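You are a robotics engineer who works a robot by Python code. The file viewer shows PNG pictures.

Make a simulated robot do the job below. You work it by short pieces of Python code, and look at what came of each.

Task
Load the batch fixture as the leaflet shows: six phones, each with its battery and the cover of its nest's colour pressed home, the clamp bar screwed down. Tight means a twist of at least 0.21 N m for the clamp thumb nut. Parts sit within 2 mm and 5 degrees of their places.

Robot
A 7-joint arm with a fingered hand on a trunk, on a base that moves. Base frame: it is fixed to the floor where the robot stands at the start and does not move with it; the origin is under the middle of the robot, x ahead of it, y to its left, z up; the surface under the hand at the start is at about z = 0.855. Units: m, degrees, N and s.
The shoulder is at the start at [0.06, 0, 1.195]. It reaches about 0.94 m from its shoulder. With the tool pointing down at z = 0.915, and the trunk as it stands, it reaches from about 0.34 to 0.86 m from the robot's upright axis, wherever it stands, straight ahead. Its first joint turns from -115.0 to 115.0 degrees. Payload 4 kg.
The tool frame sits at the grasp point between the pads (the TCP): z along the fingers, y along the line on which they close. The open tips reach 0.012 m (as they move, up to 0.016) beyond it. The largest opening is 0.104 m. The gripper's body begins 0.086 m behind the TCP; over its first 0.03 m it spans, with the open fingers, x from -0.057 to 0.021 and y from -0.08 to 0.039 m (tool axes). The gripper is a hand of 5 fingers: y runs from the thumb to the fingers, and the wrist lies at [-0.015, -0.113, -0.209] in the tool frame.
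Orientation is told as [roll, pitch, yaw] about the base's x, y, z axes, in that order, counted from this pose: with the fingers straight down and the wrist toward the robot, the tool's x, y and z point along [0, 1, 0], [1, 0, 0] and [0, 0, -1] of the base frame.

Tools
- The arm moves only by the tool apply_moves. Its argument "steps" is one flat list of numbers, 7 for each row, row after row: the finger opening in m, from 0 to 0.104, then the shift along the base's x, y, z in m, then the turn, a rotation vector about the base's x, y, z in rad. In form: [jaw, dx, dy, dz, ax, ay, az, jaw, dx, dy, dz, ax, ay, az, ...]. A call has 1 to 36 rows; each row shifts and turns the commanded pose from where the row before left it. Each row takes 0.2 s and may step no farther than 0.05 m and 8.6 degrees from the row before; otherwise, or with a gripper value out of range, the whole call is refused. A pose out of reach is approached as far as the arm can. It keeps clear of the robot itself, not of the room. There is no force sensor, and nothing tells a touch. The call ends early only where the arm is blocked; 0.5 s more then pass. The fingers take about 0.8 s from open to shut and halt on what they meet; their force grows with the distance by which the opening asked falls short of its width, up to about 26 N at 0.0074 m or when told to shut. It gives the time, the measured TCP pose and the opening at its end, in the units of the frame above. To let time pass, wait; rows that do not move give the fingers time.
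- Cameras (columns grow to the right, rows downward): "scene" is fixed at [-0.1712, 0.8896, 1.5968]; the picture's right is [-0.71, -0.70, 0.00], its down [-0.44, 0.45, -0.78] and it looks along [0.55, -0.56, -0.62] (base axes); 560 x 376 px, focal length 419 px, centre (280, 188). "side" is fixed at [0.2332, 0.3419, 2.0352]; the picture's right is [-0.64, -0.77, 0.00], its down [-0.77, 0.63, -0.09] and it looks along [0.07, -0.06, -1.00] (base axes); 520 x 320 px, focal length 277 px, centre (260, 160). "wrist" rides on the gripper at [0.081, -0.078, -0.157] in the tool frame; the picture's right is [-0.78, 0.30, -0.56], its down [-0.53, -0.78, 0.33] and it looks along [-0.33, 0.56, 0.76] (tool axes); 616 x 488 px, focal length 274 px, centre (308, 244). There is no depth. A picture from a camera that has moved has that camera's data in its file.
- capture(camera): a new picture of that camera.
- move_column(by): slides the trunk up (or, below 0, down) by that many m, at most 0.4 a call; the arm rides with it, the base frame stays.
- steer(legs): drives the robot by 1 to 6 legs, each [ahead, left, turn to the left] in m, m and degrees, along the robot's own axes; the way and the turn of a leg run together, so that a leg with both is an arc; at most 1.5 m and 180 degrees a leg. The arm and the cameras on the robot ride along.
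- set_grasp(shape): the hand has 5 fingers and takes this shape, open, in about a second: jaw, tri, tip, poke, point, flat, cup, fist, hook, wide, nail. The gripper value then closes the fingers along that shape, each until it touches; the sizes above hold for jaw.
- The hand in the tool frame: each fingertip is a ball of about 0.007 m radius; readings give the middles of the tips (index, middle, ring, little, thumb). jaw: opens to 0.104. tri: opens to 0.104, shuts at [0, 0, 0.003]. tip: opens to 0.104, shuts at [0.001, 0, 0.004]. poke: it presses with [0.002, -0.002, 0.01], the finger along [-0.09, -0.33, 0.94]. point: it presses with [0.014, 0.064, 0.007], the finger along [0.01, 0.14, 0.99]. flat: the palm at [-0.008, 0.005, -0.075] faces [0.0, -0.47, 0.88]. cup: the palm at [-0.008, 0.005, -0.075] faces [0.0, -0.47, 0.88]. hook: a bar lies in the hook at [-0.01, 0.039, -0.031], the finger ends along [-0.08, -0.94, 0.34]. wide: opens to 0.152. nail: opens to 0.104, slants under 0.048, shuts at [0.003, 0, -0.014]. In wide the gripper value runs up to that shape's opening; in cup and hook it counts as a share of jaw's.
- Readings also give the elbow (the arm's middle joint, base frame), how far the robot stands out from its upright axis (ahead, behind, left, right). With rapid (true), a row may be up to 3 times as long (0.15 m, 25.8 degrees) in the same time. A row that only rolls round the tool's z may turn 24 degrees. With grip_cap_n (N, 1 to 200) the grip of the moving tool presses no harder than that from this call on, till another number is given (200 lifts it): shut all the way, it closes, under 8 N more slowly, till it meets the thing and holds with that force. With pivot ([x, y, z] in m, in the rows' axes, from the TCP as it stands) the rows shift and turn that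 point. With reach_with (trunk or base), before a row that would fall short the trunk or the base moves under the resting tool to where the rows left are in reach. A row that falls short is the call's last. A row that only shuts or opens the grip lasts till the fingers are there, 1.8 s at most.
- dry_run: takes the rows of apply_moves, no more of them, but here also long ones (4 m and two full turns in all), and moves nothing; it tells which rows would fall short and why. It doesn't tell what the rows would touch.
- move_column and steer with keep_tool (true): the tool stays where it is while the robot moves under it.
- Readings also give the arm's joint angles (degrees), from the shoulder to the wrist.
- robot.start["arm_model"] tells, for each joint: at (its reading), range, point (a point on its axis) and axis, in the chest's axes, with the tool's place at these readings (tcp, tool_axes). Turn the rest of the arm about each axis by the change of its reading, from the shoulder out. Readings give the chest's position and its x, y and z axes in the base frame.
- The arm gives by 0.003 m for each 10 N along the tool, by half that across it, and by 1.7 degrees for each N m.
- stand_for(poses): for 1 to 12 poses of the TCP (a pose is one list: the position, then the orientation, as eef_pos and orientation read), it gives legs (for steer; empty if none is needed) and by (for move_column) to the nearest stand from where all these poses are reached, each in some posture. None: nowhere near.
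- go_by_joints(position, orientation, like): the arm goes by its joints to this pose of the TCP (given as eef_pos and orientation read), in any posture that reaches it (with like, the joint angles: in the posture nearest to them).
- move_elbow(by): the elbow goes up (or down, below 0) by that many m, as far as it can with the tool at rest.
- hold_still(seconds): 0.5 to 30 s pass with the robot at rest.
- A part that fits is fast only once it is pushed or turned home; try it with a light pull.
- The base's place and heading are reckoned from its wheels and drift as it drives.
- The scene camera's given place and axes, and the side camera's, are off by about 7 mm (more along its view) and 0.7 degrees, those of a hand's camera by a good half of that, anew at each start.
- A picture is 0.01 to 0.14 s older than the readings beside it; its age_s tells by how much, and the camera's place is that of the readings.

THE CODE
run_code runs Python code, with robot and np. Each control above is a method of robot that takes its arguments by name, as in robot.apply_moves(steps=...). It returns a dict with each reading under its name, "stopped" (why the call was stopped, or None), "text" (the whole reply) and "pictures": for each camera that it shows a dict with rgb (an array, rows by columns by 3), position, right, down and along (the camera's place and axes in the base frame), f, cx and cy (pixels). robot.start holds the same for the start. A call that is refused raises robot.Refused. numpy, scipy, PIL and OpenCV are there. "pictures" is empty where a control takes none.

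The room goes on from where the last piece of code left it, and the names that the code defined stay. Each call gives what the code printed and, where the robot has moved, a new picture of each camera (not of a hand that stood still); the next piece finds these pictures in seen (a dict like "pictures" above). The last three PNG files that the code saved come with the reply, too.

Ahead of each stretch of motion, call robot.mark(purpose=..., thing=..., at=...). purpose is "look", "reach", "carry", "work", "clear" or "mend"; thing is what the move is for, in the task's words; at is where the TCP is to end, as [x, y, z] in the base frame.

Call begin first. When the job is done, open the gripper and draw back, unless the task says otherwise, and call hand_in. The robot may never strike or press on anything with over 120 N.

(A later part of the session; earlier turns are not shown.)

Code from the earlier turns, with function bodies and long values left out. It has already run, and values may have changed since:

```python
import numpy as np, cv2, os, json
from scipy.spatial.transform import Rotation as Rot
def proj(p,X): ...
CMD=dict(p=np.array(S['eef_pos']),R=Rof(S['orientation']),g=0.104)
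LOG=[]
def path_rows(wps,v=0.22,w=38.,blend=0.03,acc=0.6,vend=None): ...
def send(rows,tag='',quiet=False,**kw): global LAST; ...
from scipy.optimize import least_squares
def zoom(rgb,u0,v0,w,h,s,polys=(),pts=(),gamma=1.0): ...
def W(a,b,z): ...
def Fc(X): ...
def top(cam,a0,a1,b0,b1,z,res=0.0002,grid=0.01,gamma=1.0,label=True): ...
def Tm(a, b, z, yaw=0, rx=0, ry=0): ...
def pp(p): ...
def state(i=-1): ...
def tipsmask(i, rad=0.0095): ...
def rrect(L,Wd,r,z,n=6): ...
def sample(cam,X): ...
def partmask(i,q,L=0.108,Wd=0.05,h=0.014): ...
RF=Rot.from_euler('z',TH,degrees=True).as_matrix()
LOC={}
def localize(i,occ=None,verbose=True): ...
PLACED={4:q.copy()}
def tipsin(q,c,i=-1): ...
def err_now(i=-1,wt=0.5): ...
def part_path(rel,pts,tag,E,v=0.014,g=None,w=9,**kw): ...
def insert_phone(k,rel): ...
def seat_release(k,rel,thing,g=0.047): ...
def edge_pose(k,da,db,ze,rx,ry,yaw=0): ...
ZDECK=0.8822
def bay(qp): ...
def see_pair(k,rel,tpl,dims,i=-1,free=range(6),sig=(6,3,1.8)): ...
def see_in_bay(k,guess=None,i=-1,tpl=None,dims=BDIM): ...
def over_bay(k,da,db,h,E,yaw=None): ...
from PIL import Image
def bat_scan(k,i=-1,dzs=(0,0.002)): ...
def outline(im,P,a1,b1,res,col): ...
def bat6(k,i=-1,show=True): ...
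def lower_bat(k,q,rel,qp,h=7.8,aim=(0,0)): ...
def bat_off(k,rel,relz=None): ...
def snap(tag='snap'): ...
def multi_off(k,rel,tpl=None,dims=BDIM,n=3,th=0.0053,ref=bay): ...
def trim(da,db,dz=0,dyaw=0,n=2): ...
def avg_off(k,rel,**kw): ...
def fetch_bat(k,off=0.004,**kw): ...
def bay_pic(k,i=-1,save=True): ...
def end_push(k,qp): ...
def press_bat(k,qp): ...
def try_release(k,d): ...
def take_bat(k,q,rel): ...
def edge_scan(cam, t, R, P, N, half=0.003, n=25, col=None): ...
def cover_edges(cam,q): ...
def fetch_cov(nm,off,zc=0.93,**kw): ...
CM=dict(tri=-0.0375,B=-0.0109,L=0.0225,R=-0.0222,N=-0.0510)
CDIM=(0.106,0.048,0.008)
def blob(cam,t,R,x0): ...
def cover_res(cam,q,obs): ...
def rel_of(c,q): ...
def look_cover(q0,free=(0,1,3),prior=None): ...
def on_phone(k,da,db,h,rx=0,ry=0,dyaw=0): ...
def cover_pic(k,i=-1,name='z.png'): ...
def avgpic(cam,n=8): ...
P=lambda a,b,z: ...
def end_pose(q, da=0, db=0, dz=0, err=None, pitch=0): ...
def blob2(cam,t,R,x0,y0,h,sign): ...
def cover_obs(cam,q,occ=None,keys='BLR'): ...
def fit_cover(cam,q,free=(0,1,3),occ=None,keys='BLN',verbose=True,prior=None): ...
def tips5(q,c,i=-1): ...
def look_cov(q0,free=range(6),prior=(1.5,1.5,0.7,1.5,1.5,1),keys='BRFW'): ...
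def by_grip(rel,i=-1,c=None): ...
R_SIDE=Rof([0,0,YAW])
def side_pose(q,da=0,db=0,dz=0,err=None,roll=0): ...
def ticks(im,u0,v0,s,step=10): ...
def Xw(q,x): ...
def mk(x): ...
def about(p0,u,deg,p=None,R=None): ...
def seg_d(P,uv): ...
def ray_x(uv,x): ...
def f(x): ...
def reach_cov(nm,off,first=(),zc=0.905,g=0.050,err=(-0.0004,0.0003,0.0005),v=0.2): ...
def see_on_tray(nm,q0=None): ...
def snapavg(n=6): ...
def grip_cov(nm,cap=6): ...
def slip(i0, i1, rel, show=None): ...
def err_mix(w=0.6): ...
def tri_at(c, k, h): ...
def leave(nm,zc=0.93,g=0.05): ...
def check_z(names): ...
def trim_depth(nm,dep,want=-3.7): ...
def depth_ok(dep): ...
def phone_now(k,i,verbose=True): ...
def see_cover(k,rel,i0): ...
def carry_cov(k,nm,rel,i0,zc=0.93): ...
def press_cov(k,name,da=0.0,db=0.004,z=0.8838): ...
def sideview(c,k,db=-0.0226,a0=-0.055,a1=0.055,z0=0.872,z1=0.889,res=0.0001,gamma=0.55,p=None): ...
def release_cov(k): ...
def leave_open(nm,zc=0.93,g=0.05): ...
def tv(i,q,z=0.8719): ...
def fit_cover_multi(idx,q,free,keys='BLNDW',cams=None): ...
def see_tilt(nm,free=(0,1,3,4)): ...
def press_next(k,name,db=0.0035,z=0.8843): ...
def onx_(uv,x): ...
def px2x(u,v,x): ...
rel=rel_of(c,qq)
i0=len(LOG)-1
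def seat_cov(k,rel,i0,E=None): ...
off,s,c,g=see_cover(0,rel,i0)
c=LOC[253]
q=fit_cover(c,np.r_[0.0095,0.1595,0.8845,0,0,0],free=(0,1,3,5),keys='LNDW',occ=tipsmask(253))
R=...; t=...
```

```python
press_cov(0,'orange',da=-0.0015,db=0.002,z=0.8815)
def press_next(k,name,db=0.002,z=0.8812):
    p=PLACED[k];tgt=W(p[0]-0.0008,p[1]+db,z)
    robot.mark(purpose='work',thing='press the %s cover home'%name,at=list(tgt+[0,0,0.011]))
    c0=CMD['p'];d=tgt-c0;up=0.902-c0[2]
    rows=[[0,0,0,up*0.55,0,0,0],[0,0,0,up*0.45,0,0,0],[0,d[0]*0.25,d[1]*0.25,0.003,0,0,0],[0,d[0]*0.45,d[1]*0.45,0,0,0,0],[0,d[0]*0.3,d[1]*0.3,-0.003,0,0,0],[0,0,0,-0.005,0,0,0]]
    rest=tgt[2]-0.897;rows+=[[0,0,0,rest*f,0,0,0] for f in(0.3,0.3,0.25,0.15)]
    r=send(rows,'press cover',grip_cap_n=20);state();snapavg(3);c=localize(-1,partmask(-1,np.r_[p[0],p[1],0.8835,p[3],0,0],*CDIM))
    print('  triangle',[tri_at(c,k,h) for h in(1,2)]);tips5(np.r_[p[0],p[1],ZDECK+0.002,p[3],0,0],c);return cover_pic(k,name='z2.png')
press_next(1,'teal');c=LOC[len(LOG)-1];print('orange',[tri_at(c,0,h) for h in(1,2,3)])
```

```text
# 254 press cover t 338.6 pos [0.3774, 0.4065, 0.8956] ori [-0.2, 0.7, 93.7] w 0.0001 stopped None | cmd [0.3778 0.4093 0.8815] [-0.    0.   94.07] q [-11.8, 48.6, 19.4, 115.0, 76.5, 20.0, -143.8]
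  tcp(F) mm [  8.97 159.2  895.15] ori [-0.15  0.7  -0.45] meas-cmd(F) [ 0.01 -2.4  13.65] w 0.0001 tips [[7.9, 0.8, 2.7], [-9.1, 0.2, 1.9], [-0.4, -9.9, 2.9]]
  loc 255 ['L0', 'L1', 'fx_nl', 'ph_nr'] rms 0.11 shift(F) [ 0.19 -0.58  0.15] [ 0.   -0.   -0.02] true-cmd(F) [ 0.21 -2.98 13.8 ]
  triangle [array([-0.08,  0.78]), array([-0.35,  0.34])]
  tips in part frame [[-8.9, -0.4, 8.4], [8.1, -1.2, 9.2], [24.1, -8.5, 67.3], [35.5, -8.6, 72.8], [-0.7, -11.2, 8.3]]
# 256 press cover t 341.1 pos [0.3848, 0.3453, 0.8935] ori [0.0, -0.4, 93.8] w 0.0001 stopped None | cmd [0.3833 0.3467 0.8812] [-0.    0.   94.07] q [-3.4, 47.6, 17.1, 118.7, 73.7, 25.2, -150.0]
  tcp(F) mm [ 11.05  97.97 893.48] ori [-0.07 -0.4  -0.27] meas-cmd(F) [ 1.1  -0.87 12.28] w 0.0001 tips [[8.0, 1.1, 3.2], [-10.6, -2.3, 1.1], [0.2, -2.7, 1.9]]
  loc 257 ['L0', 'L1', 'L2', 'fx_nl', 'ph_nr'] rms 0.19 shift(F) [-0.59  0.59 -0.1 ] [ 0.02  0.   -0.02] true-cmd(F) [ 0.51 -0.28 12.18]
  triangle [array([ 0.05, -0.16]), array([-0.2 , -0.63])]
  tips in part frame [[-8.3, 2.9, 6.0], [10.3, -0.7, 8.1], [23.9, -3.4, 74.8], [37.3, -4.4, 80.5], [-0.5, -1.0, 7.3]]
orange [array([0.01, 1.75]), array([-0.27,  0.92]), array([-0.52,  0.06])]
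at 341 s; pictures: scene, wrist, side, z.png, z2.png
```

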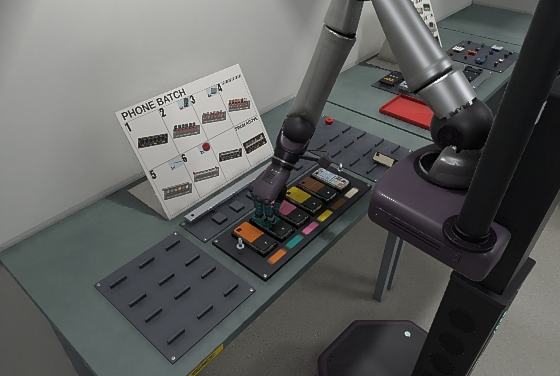

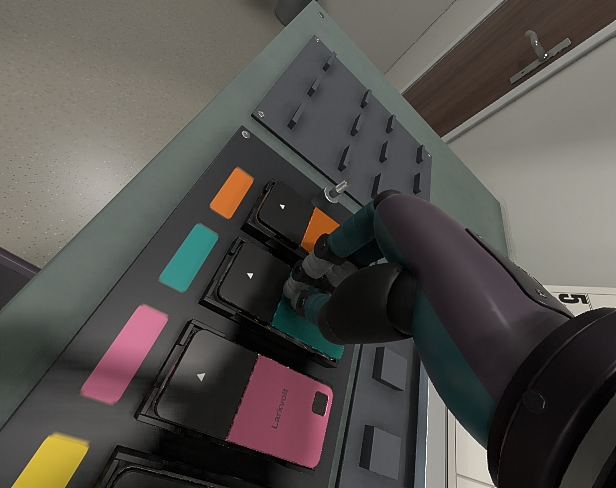

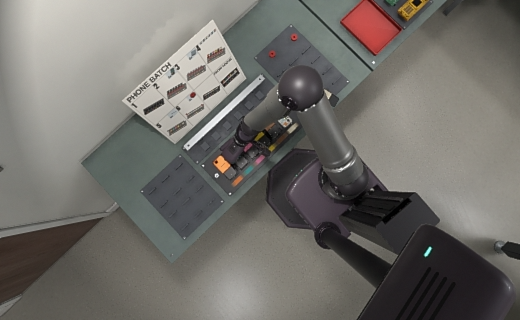

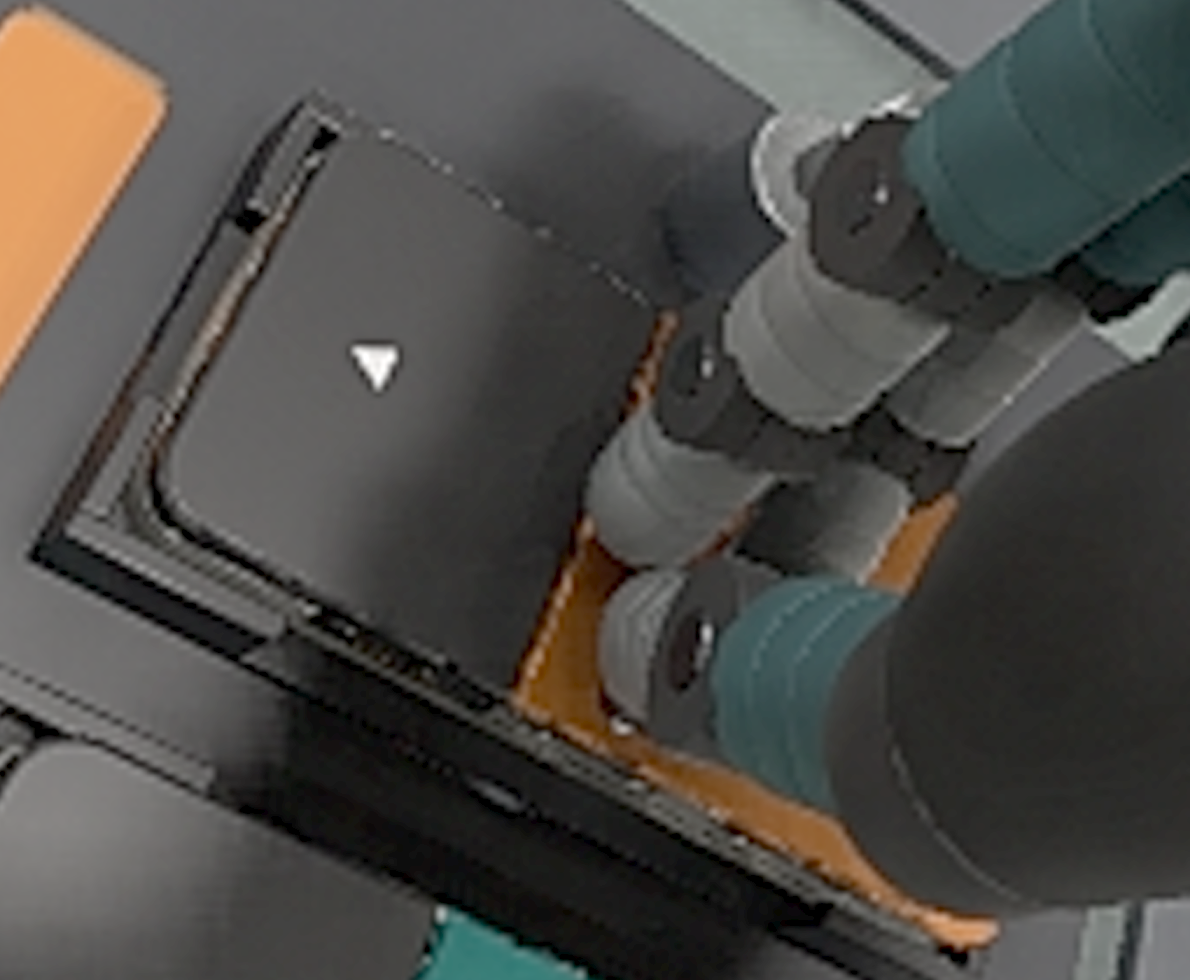

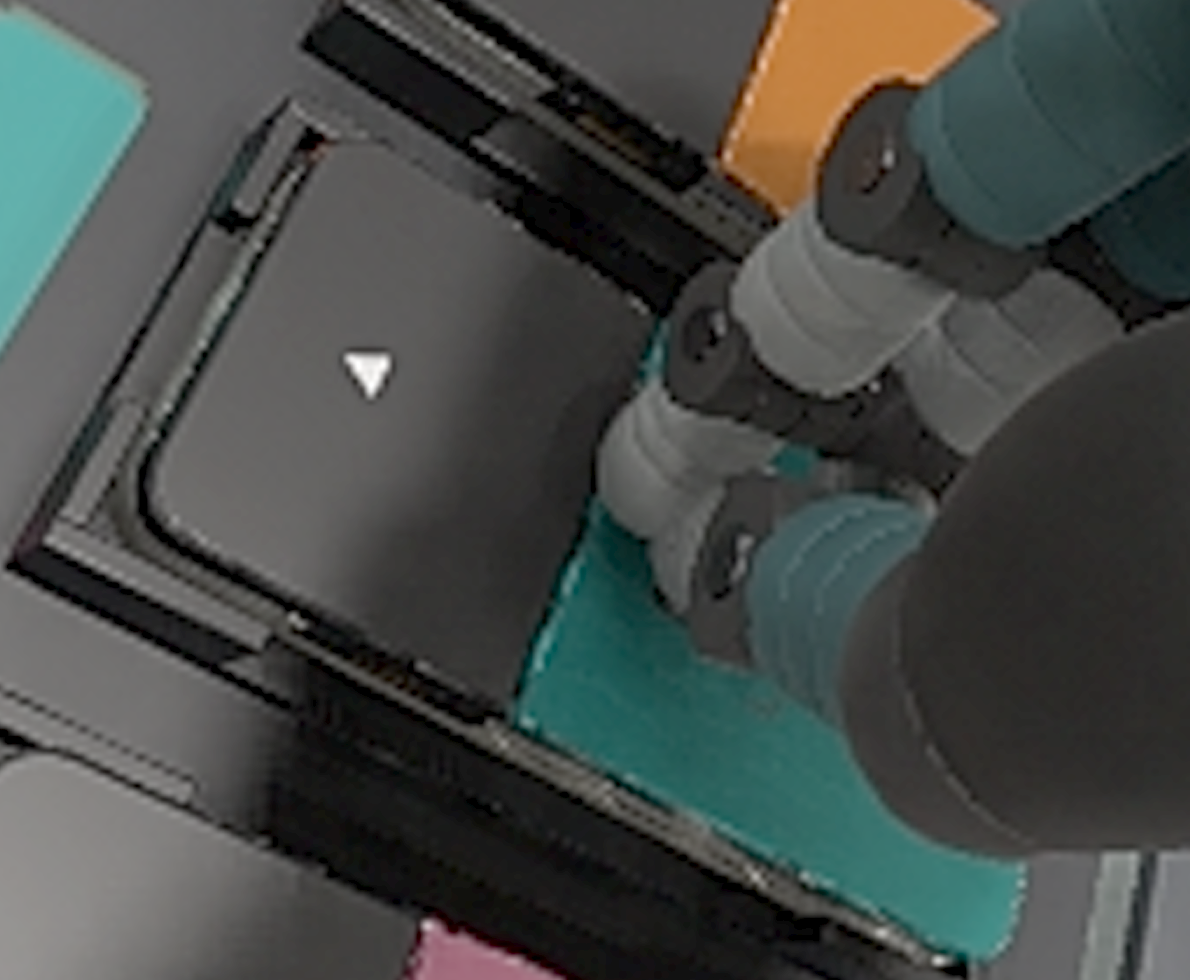

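```python
snapavg(8);localize(-1,partmask(-1,np.r_[PLACED[1][:2],0.8835,0,0,0],*CDIM));il=len(LOG)-1
for k,ii in ((0,(253,255,257,il)),(1,(229,231,233,235,247,249,253,255,257))):
    for i in ii: print(k,i,[tri_at(LOC[i],k,h).tolist() for h in(2,3)])
ims=[]
for k,i in ((0,il),(1,235),(0,233),(0,255),(1,il),(1,231),(0,253),(1,229)):
    im=sideview(LOC[i],k,z0=0.872,z1=0.891)
    for z in range(874,891,2):
        r=int((891-z)*10);cv2.line(im,(0,r),(8,r),(255,255,0),1);cv2.putText(im,str(z),(10,r+4),0,0.35,(255,255,0),1)
    cp=Fc(LOC[i]['position']);cv2.putText(im,'%d @%d slope %.2f'%(k,i,(cp[2]-0.882)/(PLACED[k][1]-0.0226-cp[1])),(50,15),0,0.5,(0,255,255),1);ims.append(im)
Image.fromarray(np.vstack(ims)).save('z.png')
Image.fromarray(np.hstack([zoom(LOG[i]['pic']['rgb'],240,170,100,95,9,gamma=0.55) for i in(il,235)])).save('z2.png')
```

```text
loc 258 ['L0', 'L1', 'L2', 'fx_nl', 'ph_nr'] rms 0.19 shift(F) [-0.59  0.59 -0.1 ] [ 0.02  0.   -0.02] true-cmd(F) [ 0.51 -0.28 12.18]
0 253 [[-0.79, -0.35], [-0.94, -0.85]]
0 255 [[-0.35, 0.34], [-0.65, -0.11]]
0 257 [[-0.27, 0.92], [-0.52, 0.06]]
0 258 [[-0.26, 0.9], [-0.51, 0.08]]
1 229 [[-0.38, -0.32], [-0.64, -0.85]]
1 231 [[-0.15, -0.22], [-0.41, -0.68]]
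1 233 [[-0.02, -0.09], [-0.27, -0.94]]
1 235 [[-0.01, -0.11], [-0.3, -0.95]]
1 247 [[0.06, -0.42], [-0.01, -0.58]]
1 249 [[0.04, -0.59], [-0.12, -0.65]]
1 253 [[-0.11, -0.92], [-0.25, -0.99]]
1 255 [[0.04, -0.86], [-0.24, -0.94]]
1 257 [[-0.2, -0.63], [-0.48, -1.08]]
at 341 s; pictures: z.png, z2.png
```

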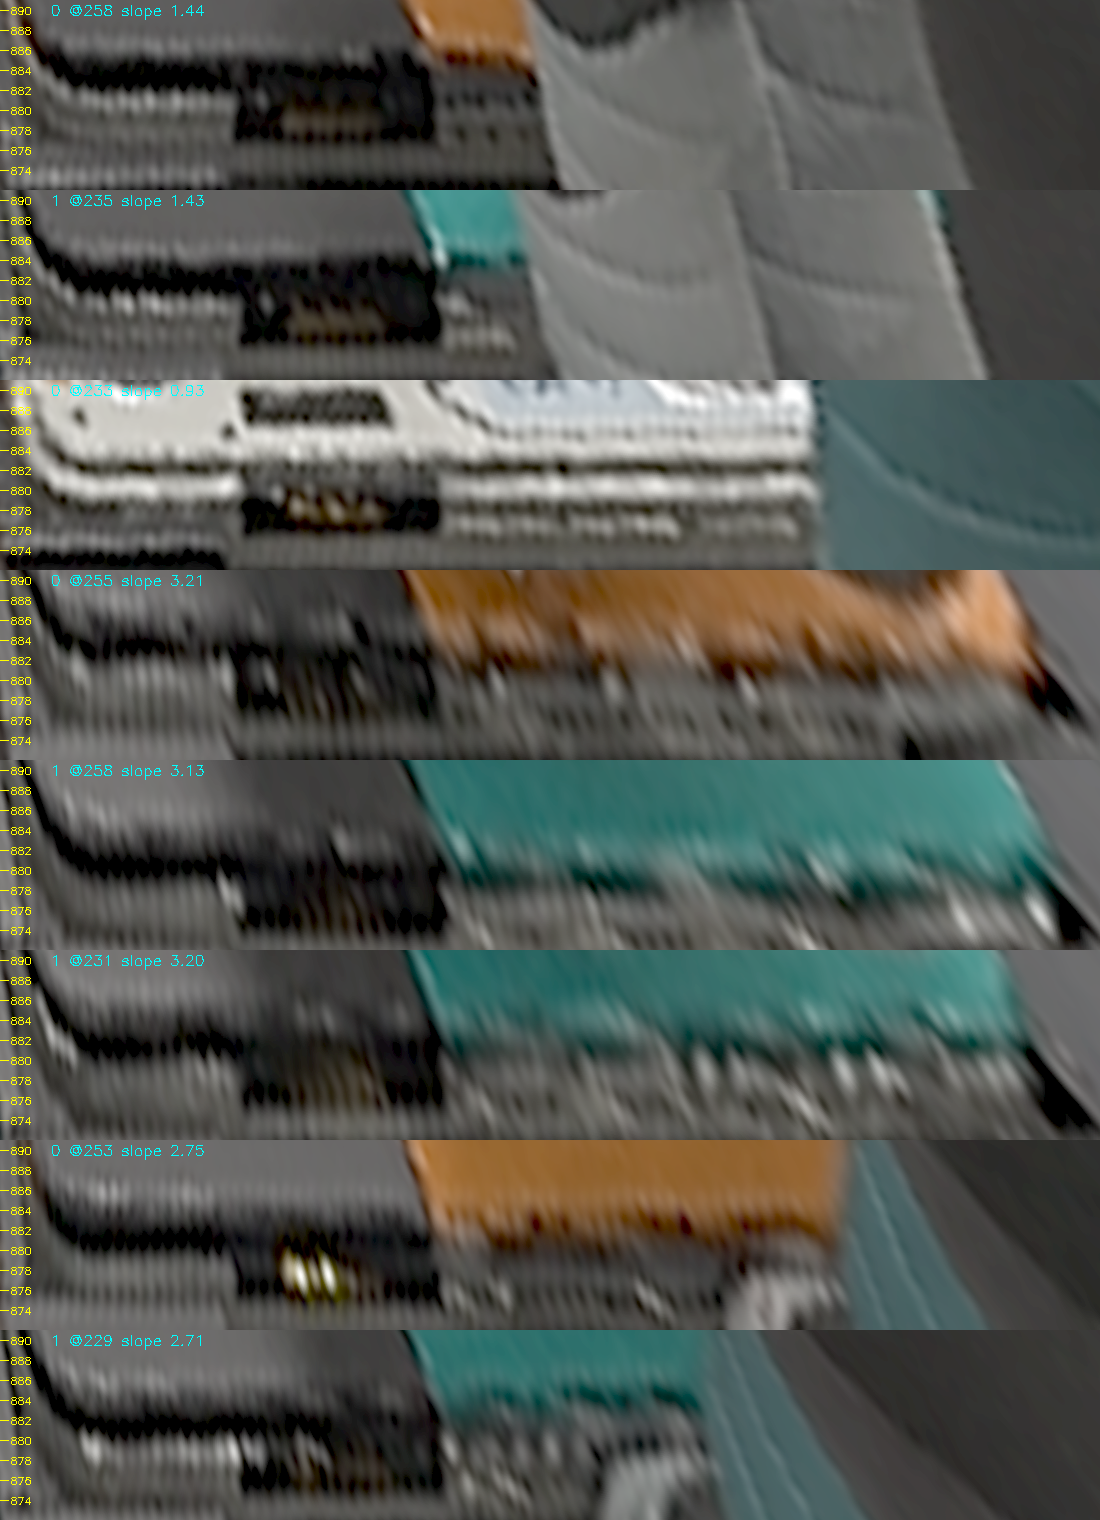

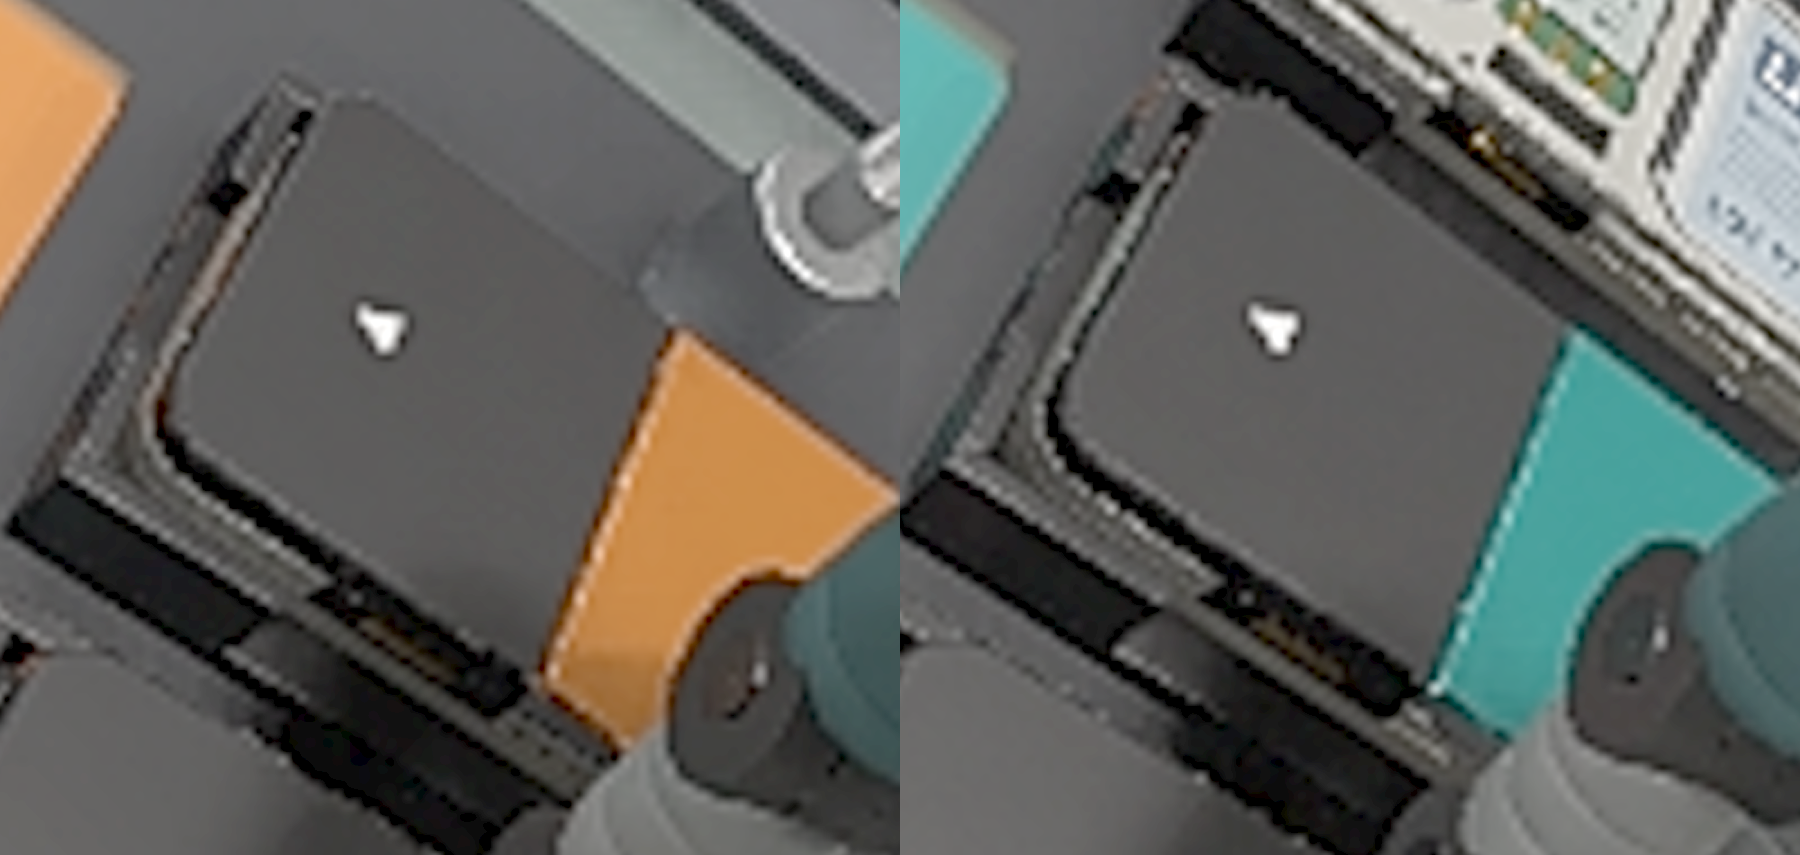

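```python
def cream_wire(c,q):
    t,R=Tm(*q);P=[rrect(0.1033,0.0452,0.007,0.0),rrect(0.1033,0.0452,0.007,0.0047),np.array([[-0.0109,-0.0215,0.0013],[-0.0109,0.0215,0.0013]])]
    return [proj(c,t+np.vstack([x,x[:1]])@R.T) for x in P]
def plane_pose(a,b,yaw,s,a_r=-0.0485,z_r=0.867):
    n=np.array([-s,0,1.]);n/=np.linalg.norm(n);x=np.array([np.cos(np.radians(yaw)),np.sin(np.radians(yaw)),s*np.cos(np.radians(yaw))]);x/=np.linalg.norm(x)
    e=Rot.from_matrix(np.c_[x,np.cross(n,x),n]).as_euler('xyz',degrees=True);return np.r_[a,b,z_r+(a-a_r)*s,e[2],e[0],e[1]]
QC=plane_pose(-0.070,-0.366,17,0.165);print(pp(QC))
def show_cream(q,views,name='z.png',S=5.0):
    ims=[]
    for i in views:
        c=LOC[i];P=cream_wire(c,q);U=np.vstack(P);u0=np.maximum(U.min(0)-15,0);wh=np.minimum(U.max(0)+15,[616,488])-u0;s=min(900/wh[0],560/wh[1])
        im=zoom(c['rgb'],u0[0],u0[1],900/s,560/s,s,polys=P,gamma=0.6);ims.append(cv2.resize(im,(900,560)))
    while len(ims)%2:ims.append(ims[0]*0)
    Image.fromarray(np.vstack([np.hstack(ims[j:j+2]) for j in range(0,len(ims),2)])).save(name)
show_cream(QC,(195,221,205,245))
```

```text
a -70.00 b -366.00 z 863.45 yaw 17.00 rx -2.73 ry -8.97
at 341 s; pictures: z.png
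```

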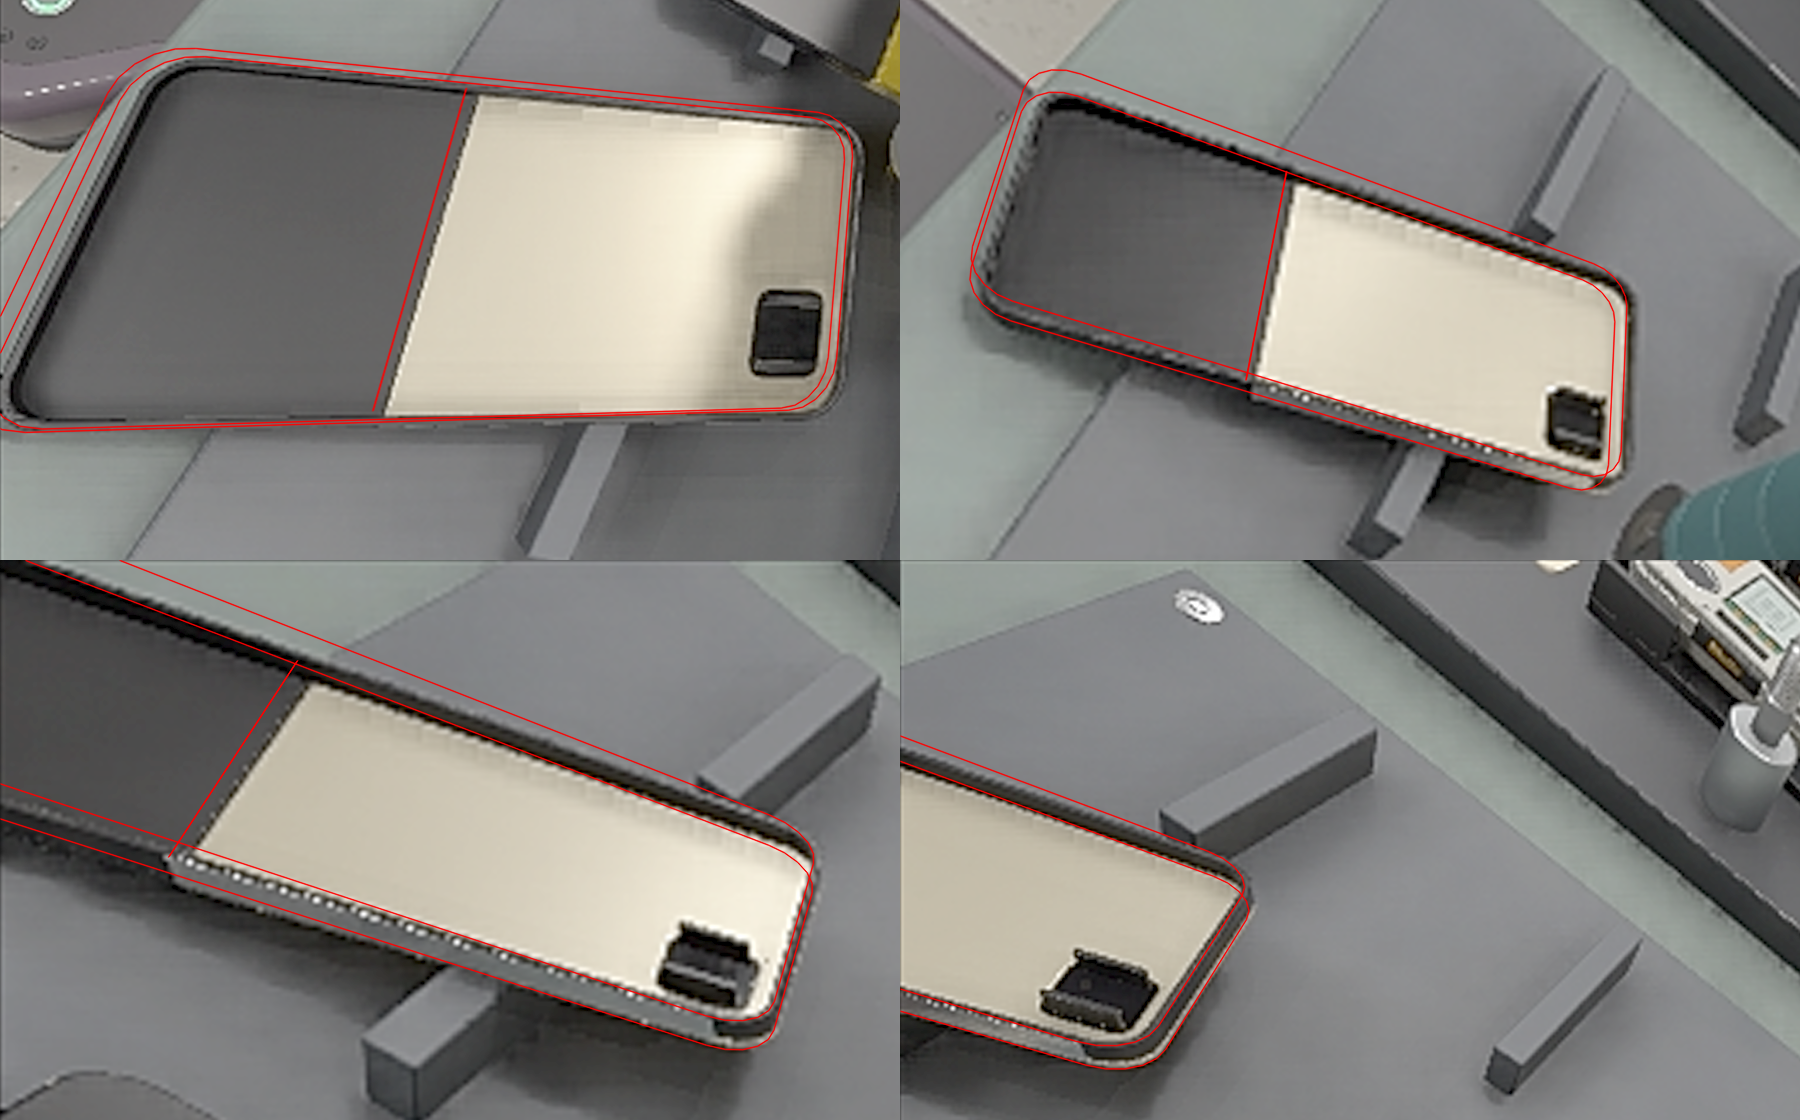

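```python
def panel(q,i):
    c=LOC[i];U=np.vstack(cream_wire(c,q));u0=np.maximum(U.min(0)-15,0);wh=np.minimum(U.max(0)+15,[616,488])-u0;return u0,min(900/wh[0],560/wh[1])
PICK={195:((0,0),{1:[(190,58),(330,71),(475,87),(640,104),(810,120),(864,165),(850,360),(790,421),(600,423),(385,424),(200,424),(50,423),(137,88),(12,355)],2:[(478,97),(388,413)]}),
 221:((900,0),{1:[(1075,95),(1200,139),(1300,174),(1450,226),(1595,277),(1631,320),(1626,450),(1030,115),(987,255)],0:[(1255,394),(1440,451),(1595,491)],2:[(1296,187),(1258,378)]}),
 205:((0,560),{1:[(60,586),(300,664),(500,729),(780,822)],0:[(178,889),(460,972),(730,1050)],2:[(310,688),(197,850)]})}
OB=[]
for i,(o,d) in PICK.items():
    u0,s=panel(QC,i)
    for j,pts in d.items(): OB.append((i,j,(np.array(pts,float)-o)/s+u0))
def pd(P,X):
    A,B_=P[:-1],P[1:];d=B_-A;t=np.clip(((X[:,None]-A)*d).sum(-1)/((d*d).sum(-1)+1e-12),0,1);r=X[:,None]-(A+t[...,None]*d);n=np.linalg.norm(r,axis=-1);k=n.argmin(1);ii=np.arange(len(X))
    return n[ii,k]*np.sign(d[k,0]*r[ii,k,1]-d[k,1]*r[ii,k,0])
def resq(q):
    out=[]
    for i,j,X in OB:
        P=cream_wire(LOC[i],q)[j];out.append(pd(P[:2] if j==2 else P,X))
    return np.concatenate(out)
s=least_squares(resq,QC,x_scale=[1e-3]*3+[1]*3,loss='soft_l1',f_scale=0.5);QC6=s.x;print(pp(QC6),np.round(s.fun,1))
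t,R=Tm(*QC6)
for nm,x in dict(nl=(-48,19),nr=(-48,-19),fl=(45,22.6),fr=(45,-22.6),L24=(24,22.6),R18=(18,-22.6),c=(24,0)).items(): print(nm,(Fc(t+R@[x[0]*1e-3,x[1]*1e-3,0])*1e3).round(1))
show_cream(QC6,(195,221,205,245))
```

```text
a -68.08 b -366.26 z 861.98 yaw 16.10 rx -5.25 ry -12.04 [ 0.9 -0.7 -0.9 -0.7 -0.1  1.4  1.9  0.1  0.2  0.  -0.4 -1.1  2.3 -1.2 -0.3  1.9  0.7 -0.1 -0.3 -0.6 -1.  -0.7 -0.9  0.7 -0.8 -1.6 -0.6 -0.6  1.2  1.1 -2.5
 -1.1  0.   1.2  0.2  0.2  0.3 -2.9 -0.7]
nl [-118.1 -361.   850.3]
nr [-108.3 -397.6  853.7]
fl [ -31.6 -332.3  869.3]
fr [ -20.  -375.8  873.4]
L24 [ -51.4 -338.   865. ]
R18 [ -45.3 -383.1  867.8]
c [ -45.5 -359.8  867. ]
at 341 s; pictures: z.png
```

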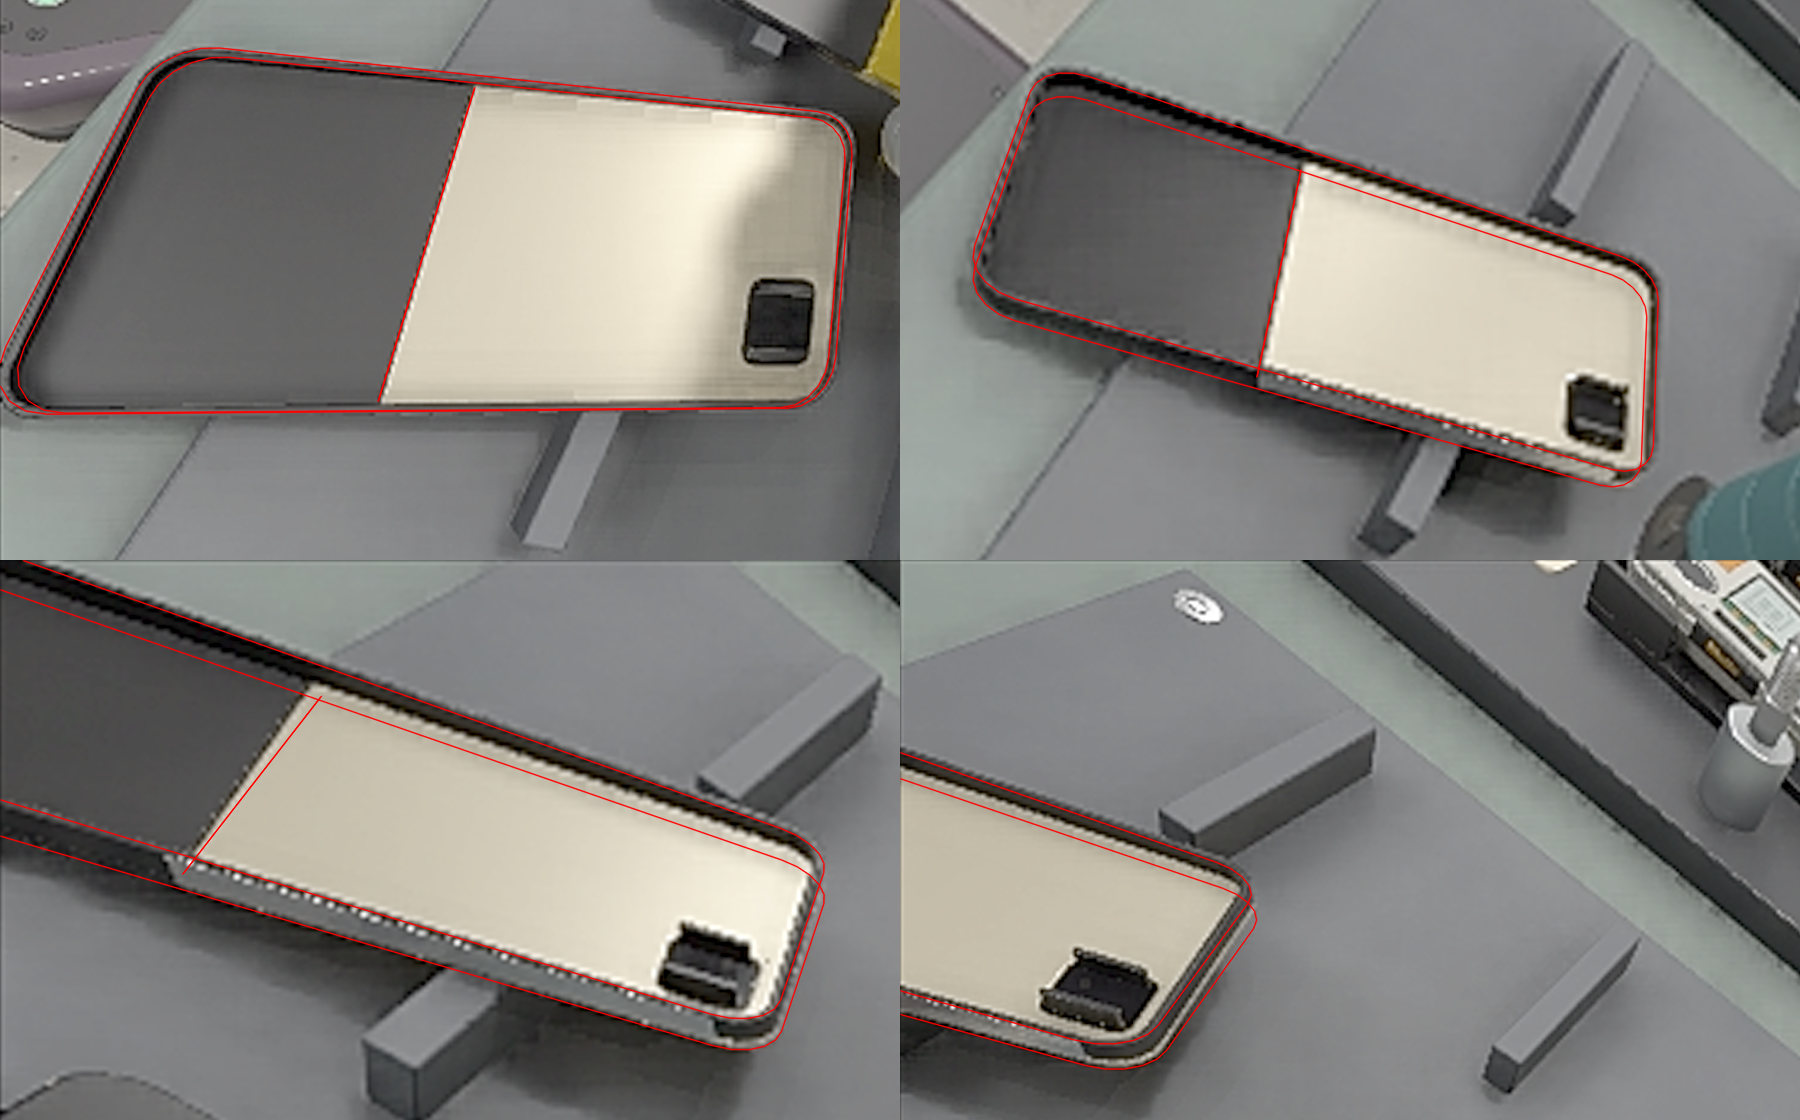

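```python
Image.fromarray(np.hstack([top(LOC[221],-0.14,0.04,-0.44,-0.29,0.855,res=0.0002,gamma=0.6),top(LOC[221],-0.14,0.04,-0.44,-0.29,0.867,res=0.0002,gamma=0.6)])).save('z.png')
Image.fromarray(np.hstack([top(LOC[195],-0.14,0.04,-0.44,-0.29,0.855,res=0.0002,gamma=0.6),top(LOC[195],-0.14,0.04,-0.44,-0.29,0.867,res=0.0002,gamma=0.6)])).save('z2.png')
def Rh(yaw=0,roll=0,pitch=0):
    # hand attitude: side grip turned by yaw about z, rolled about its long axis (minus: fingers low), pitched (minus: far side up)
    return RF@Rot.from_euler('xyz',[roll,pitch,yaw],degrees=True).as_matrix()@RF.T@R_SIDE
def dryR(poses,g=0.04):
    p,R=CMD['p'],CMD['R'];rows=[]
    for q,Rn in poses:
        rows+=[g,*(np.array(q)-p),*Rot.from_matrix(Rn@R.T).as_rotvec()];p=np.array(q);R=Rn
    return robot.dry_run(steps=[float(x) for x in rows])['text']
up=(CMD['p']+[0,0,0.05],CMD['R'])
for yaw in (25,10,0,-20,-45,-70):
    print(yaw,dryR([up,(W(-0.06,-0.3,0.93),Rh(yaw)),(W(-0.13,-0.385,0.90),Rh(yaw)),(W(-0.13,-0.385,0.868),Rh(yaw))])[:420])
print(robot.start['arm_model'])
```

```text
25 every row is in reach
fingertips at the last pose, as now bent (base frame): [[0.272, -0.149, 0.866], [0.29, -0.143, 0.868], [0.303, -0.138, 0.935], [0.314, -0.133, 0.94], [0.28, -0.149, 0.867]]
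10 every row is in reach
fingertips at the last pose, as now bent (base frame): [[0.271, -0.147, 0.866], [0.29, -0.146, 0.868], [0.304, -0.144, 0.935], [0.316, -0.143, 0.94], [0.28, -0.149, 0.867]]
0 every row is in reach
fingertips at the last pose, as now bent (base frame): [[0.271, -0.146, 0.866], [0.29, -0.148, 0.868], [0.304, -0.149, 0.935], [0.316, -0.149, 0.94], [0.279, -0.149, 0.867]]
-20 every row is in reach
fingertips at the last pose, as now bent (base frame): [[0.272, -0.143, 0.866], [0.289, -0.151, 0.868], [0.302, -0.157, 0.935], [0.313, -0.162, 0.94], [0.278, -0.149, 0.867]]
-45 every row is in reach
fingertips at the last pose, as now bent (base frame): [[0.274, -0.14, 0.866], [0.286, -0.155, 0.868], [0.295, -0.166, 0.935], [0.303, -0.174, 0.94], [0.277, -0.149, 0.867]]
-70 every row is in reach
fingertips at the last pose, as now bent (base frame): [[0.277, -0.139, 0.866], [0.282, -0.157, 0.868], [0.285, -0.171, 0.935], [0.289, -0.182, 0.94], [0.276, -0.148, 0.867]]
{'at': [25.46, 3.32, -8.41, 114.11, 35.65, 35.91, -58.07], 'range': [[-112.0, 112.0], [-18.0, 155.0], [-147.0, 147.0], [2.0, 152.0], [-164.0, 164.0], [-115.0, 115.0], [-172.0, 172.0]], 'point': [[0.0592, -0.0002, -0.0998], [0.0591, -0.0003, 0.0002], [0.0645, -0.0029, 0.105], [0.0772, -0.0091, 0.3496], [0.1595, -0.0648, 0.2981], [0.3346, -0.1833, 0.1887], [0.3767, -0.1833, 0.1328]], 'axis': [[0.0007, 0.0002, -1.0], [0.4299, 0.9029, 0.0005], [0.0515, -0.0251, 0.9984], [0.5572, 0.8304, -0.0079], [0.7355, -0.4978, -0.4596], [0.6775, 0.5288, 0.5112], [0.6024, -0.0001, -0.7982]], 'slides': [False, False, False, False, False, False, False], 'tcp': [0.4482, -0.1683, -0.0204], 'tool_axes': [[0.0001, 1.0, 0.0], [1.0, -0.0001, 0.0007], [0.0007, 0.0, -1.0]]}
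at 341 s; pictures: scene, wrist, side, z.png, z2.png
```

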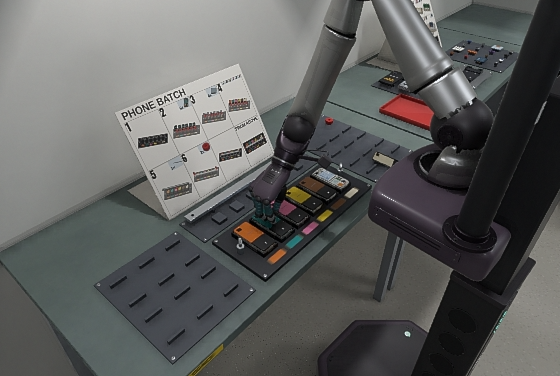

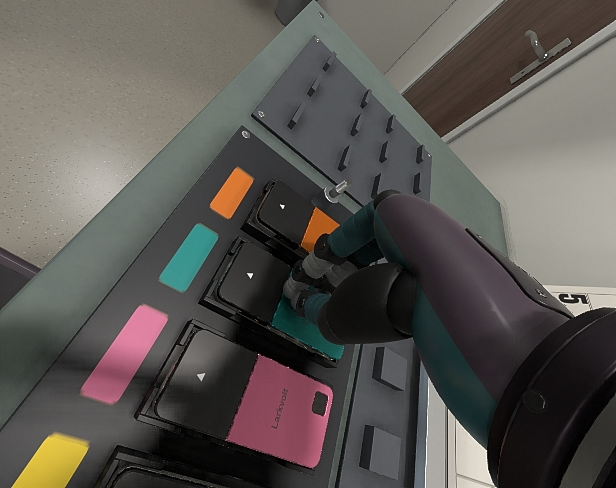

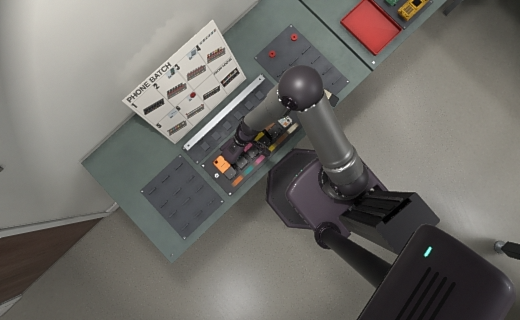

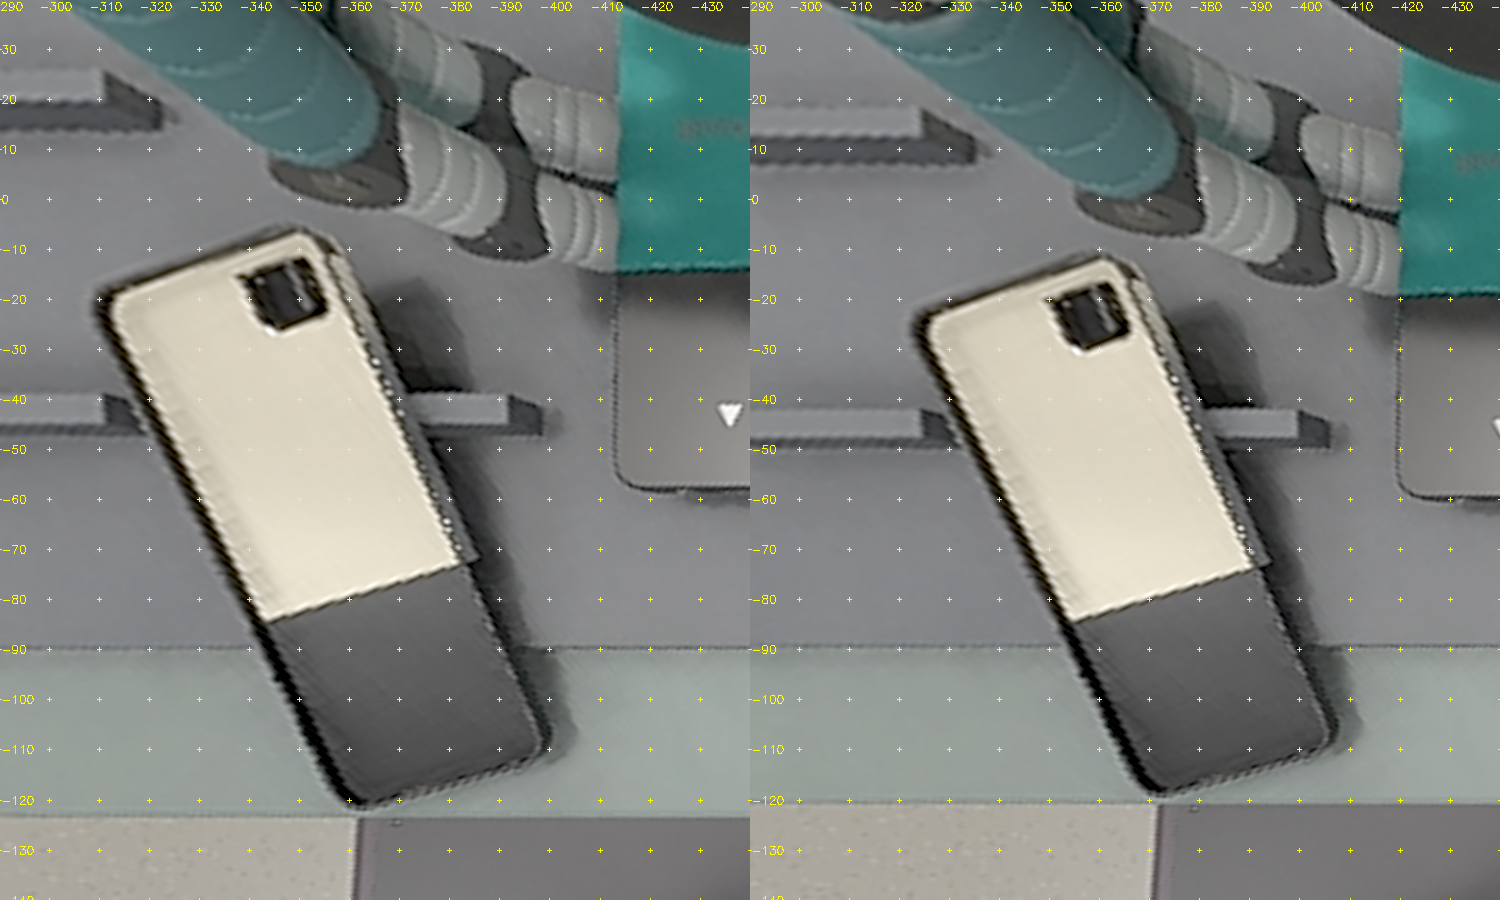

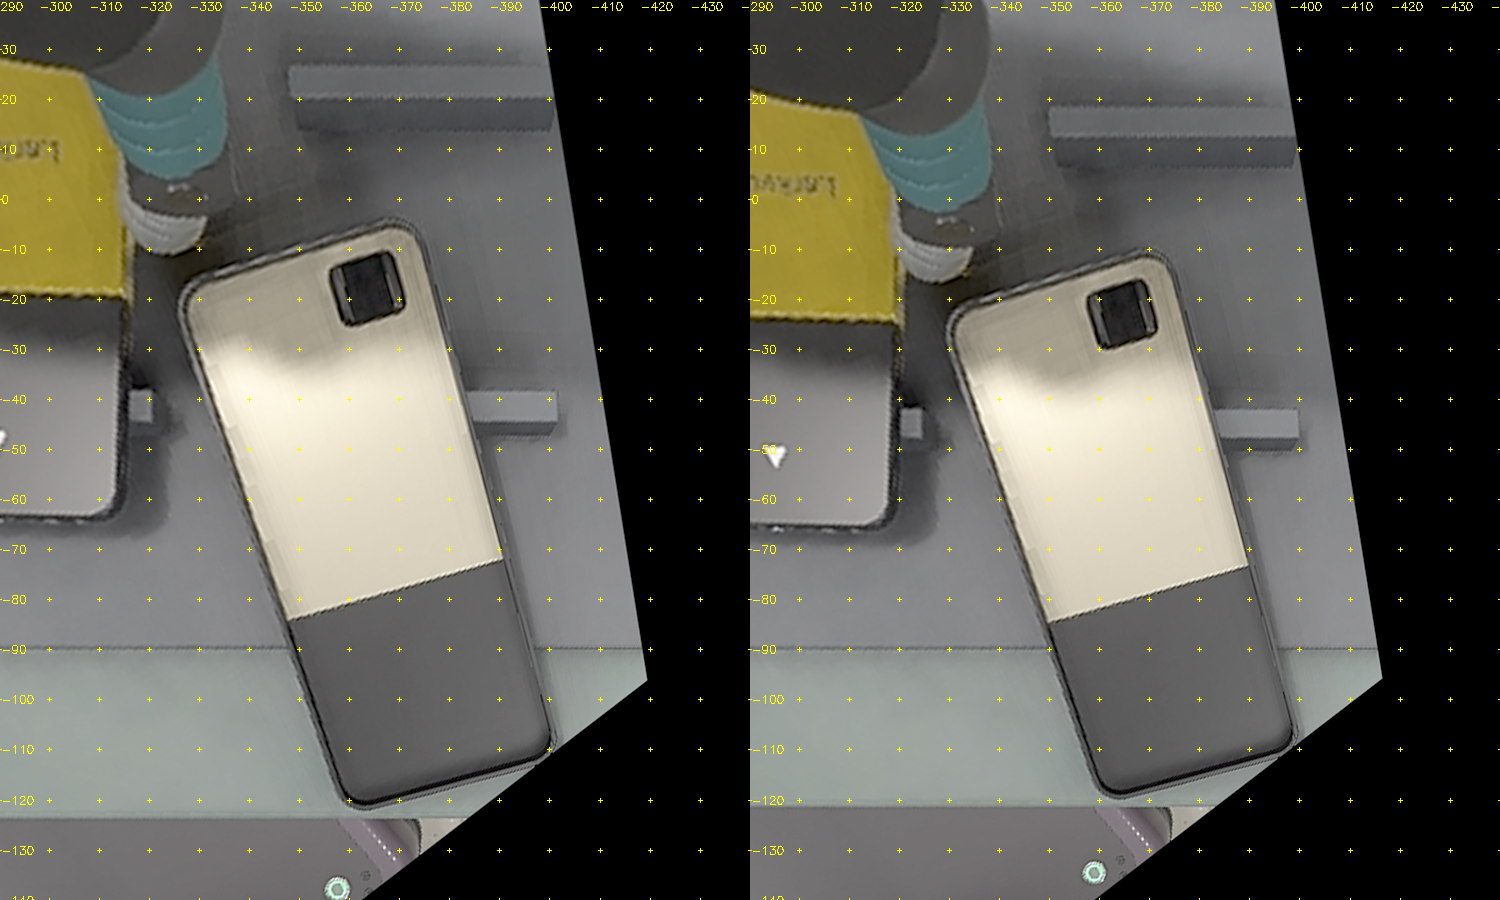

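```python
def vpose(a,b,cy,z=0.8675,back=0.0021,err=(0,0,0)):
    # thumb and middle finger as a V behind the near wall, whose middle is at (a,b); cy: the cover's yaw
    u=np.array([np.cos(np.radians(cy)),np.sin(np.radians(cy))]);hy=cy+10.1;f=np.array([np.cos(np.radians(hy)),np.sin(np.radians(hy))])
    p=np.array([a,b])-u*back-f*0.00435
    return W(p[0]-err[0],p[1]-err[1],z-err[2]),Rh(hy)
t,R=vpose(-0.1157,-0.3808,16.5,back=0.0081,err=(0,-0.001,0.0))
robot.mark(purpose='mend',thing='cream cover, lying face down',at=list(t))
c0=CMD['p'];u=(t-c0)*[1,1,0];u/=np.linalg.norm(u)
wps=[(np.r_[c0[:2],0.905],CMD['R'],0.0),(np.r_[(c0+u*0.015)[:2],0.93],CMD['R'],0.01),(np.r_[(t-u*0.015)[:2],0.915],R,0.034),(t+[0,0,0.02],R,0.034),(t,R,0.034)]
rows=path_rows(wps,v=0.2,blend=0.015,acc=0.3,vend=0.12);print(len(rows),robot.dry_run(steps=[float(x) for r_ in rows for x in r_])['text'][:200])
t1,R1_=vpose(-0.105,-0.358,-2.7)
print(dryR([(CMD['p']+[0,0,0.05],CMD['R']),(t+[0,0,0.04],R),(t,R),(t1,R1_),(t1+[0,0,0.04],R1_),(W(-0.014,-0.35,0.92),Rh(-3,-57,-12)),(W(-0.014,-0.355,0.885),Rh(-3,-57,-12)),(W(0.14,-0.315,0.92),Rh(0,0,0))])[:300])
```

```text
20 every row is in reach
fingertips at the last pose, as now bent (base frame): [[0.274, -0.148, 0.865], [0.292, -0.141, 0.867], [0.305, -0.136, 0.934], [0.316, -0.131, 0.939], [0.283, -0.148, 0.866]]
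every row is in reach
fingertips at the last pose, as now bent (base frame): [[0.535, -0.057, 0.918], [0.555, -0.059, 0.92], [0.569, -0.06, 0.987], [0.581, -0.06, 0.992], [0.544, -0.06, 0.919]]
at 341 s; pictures: scene, wrist, side
```

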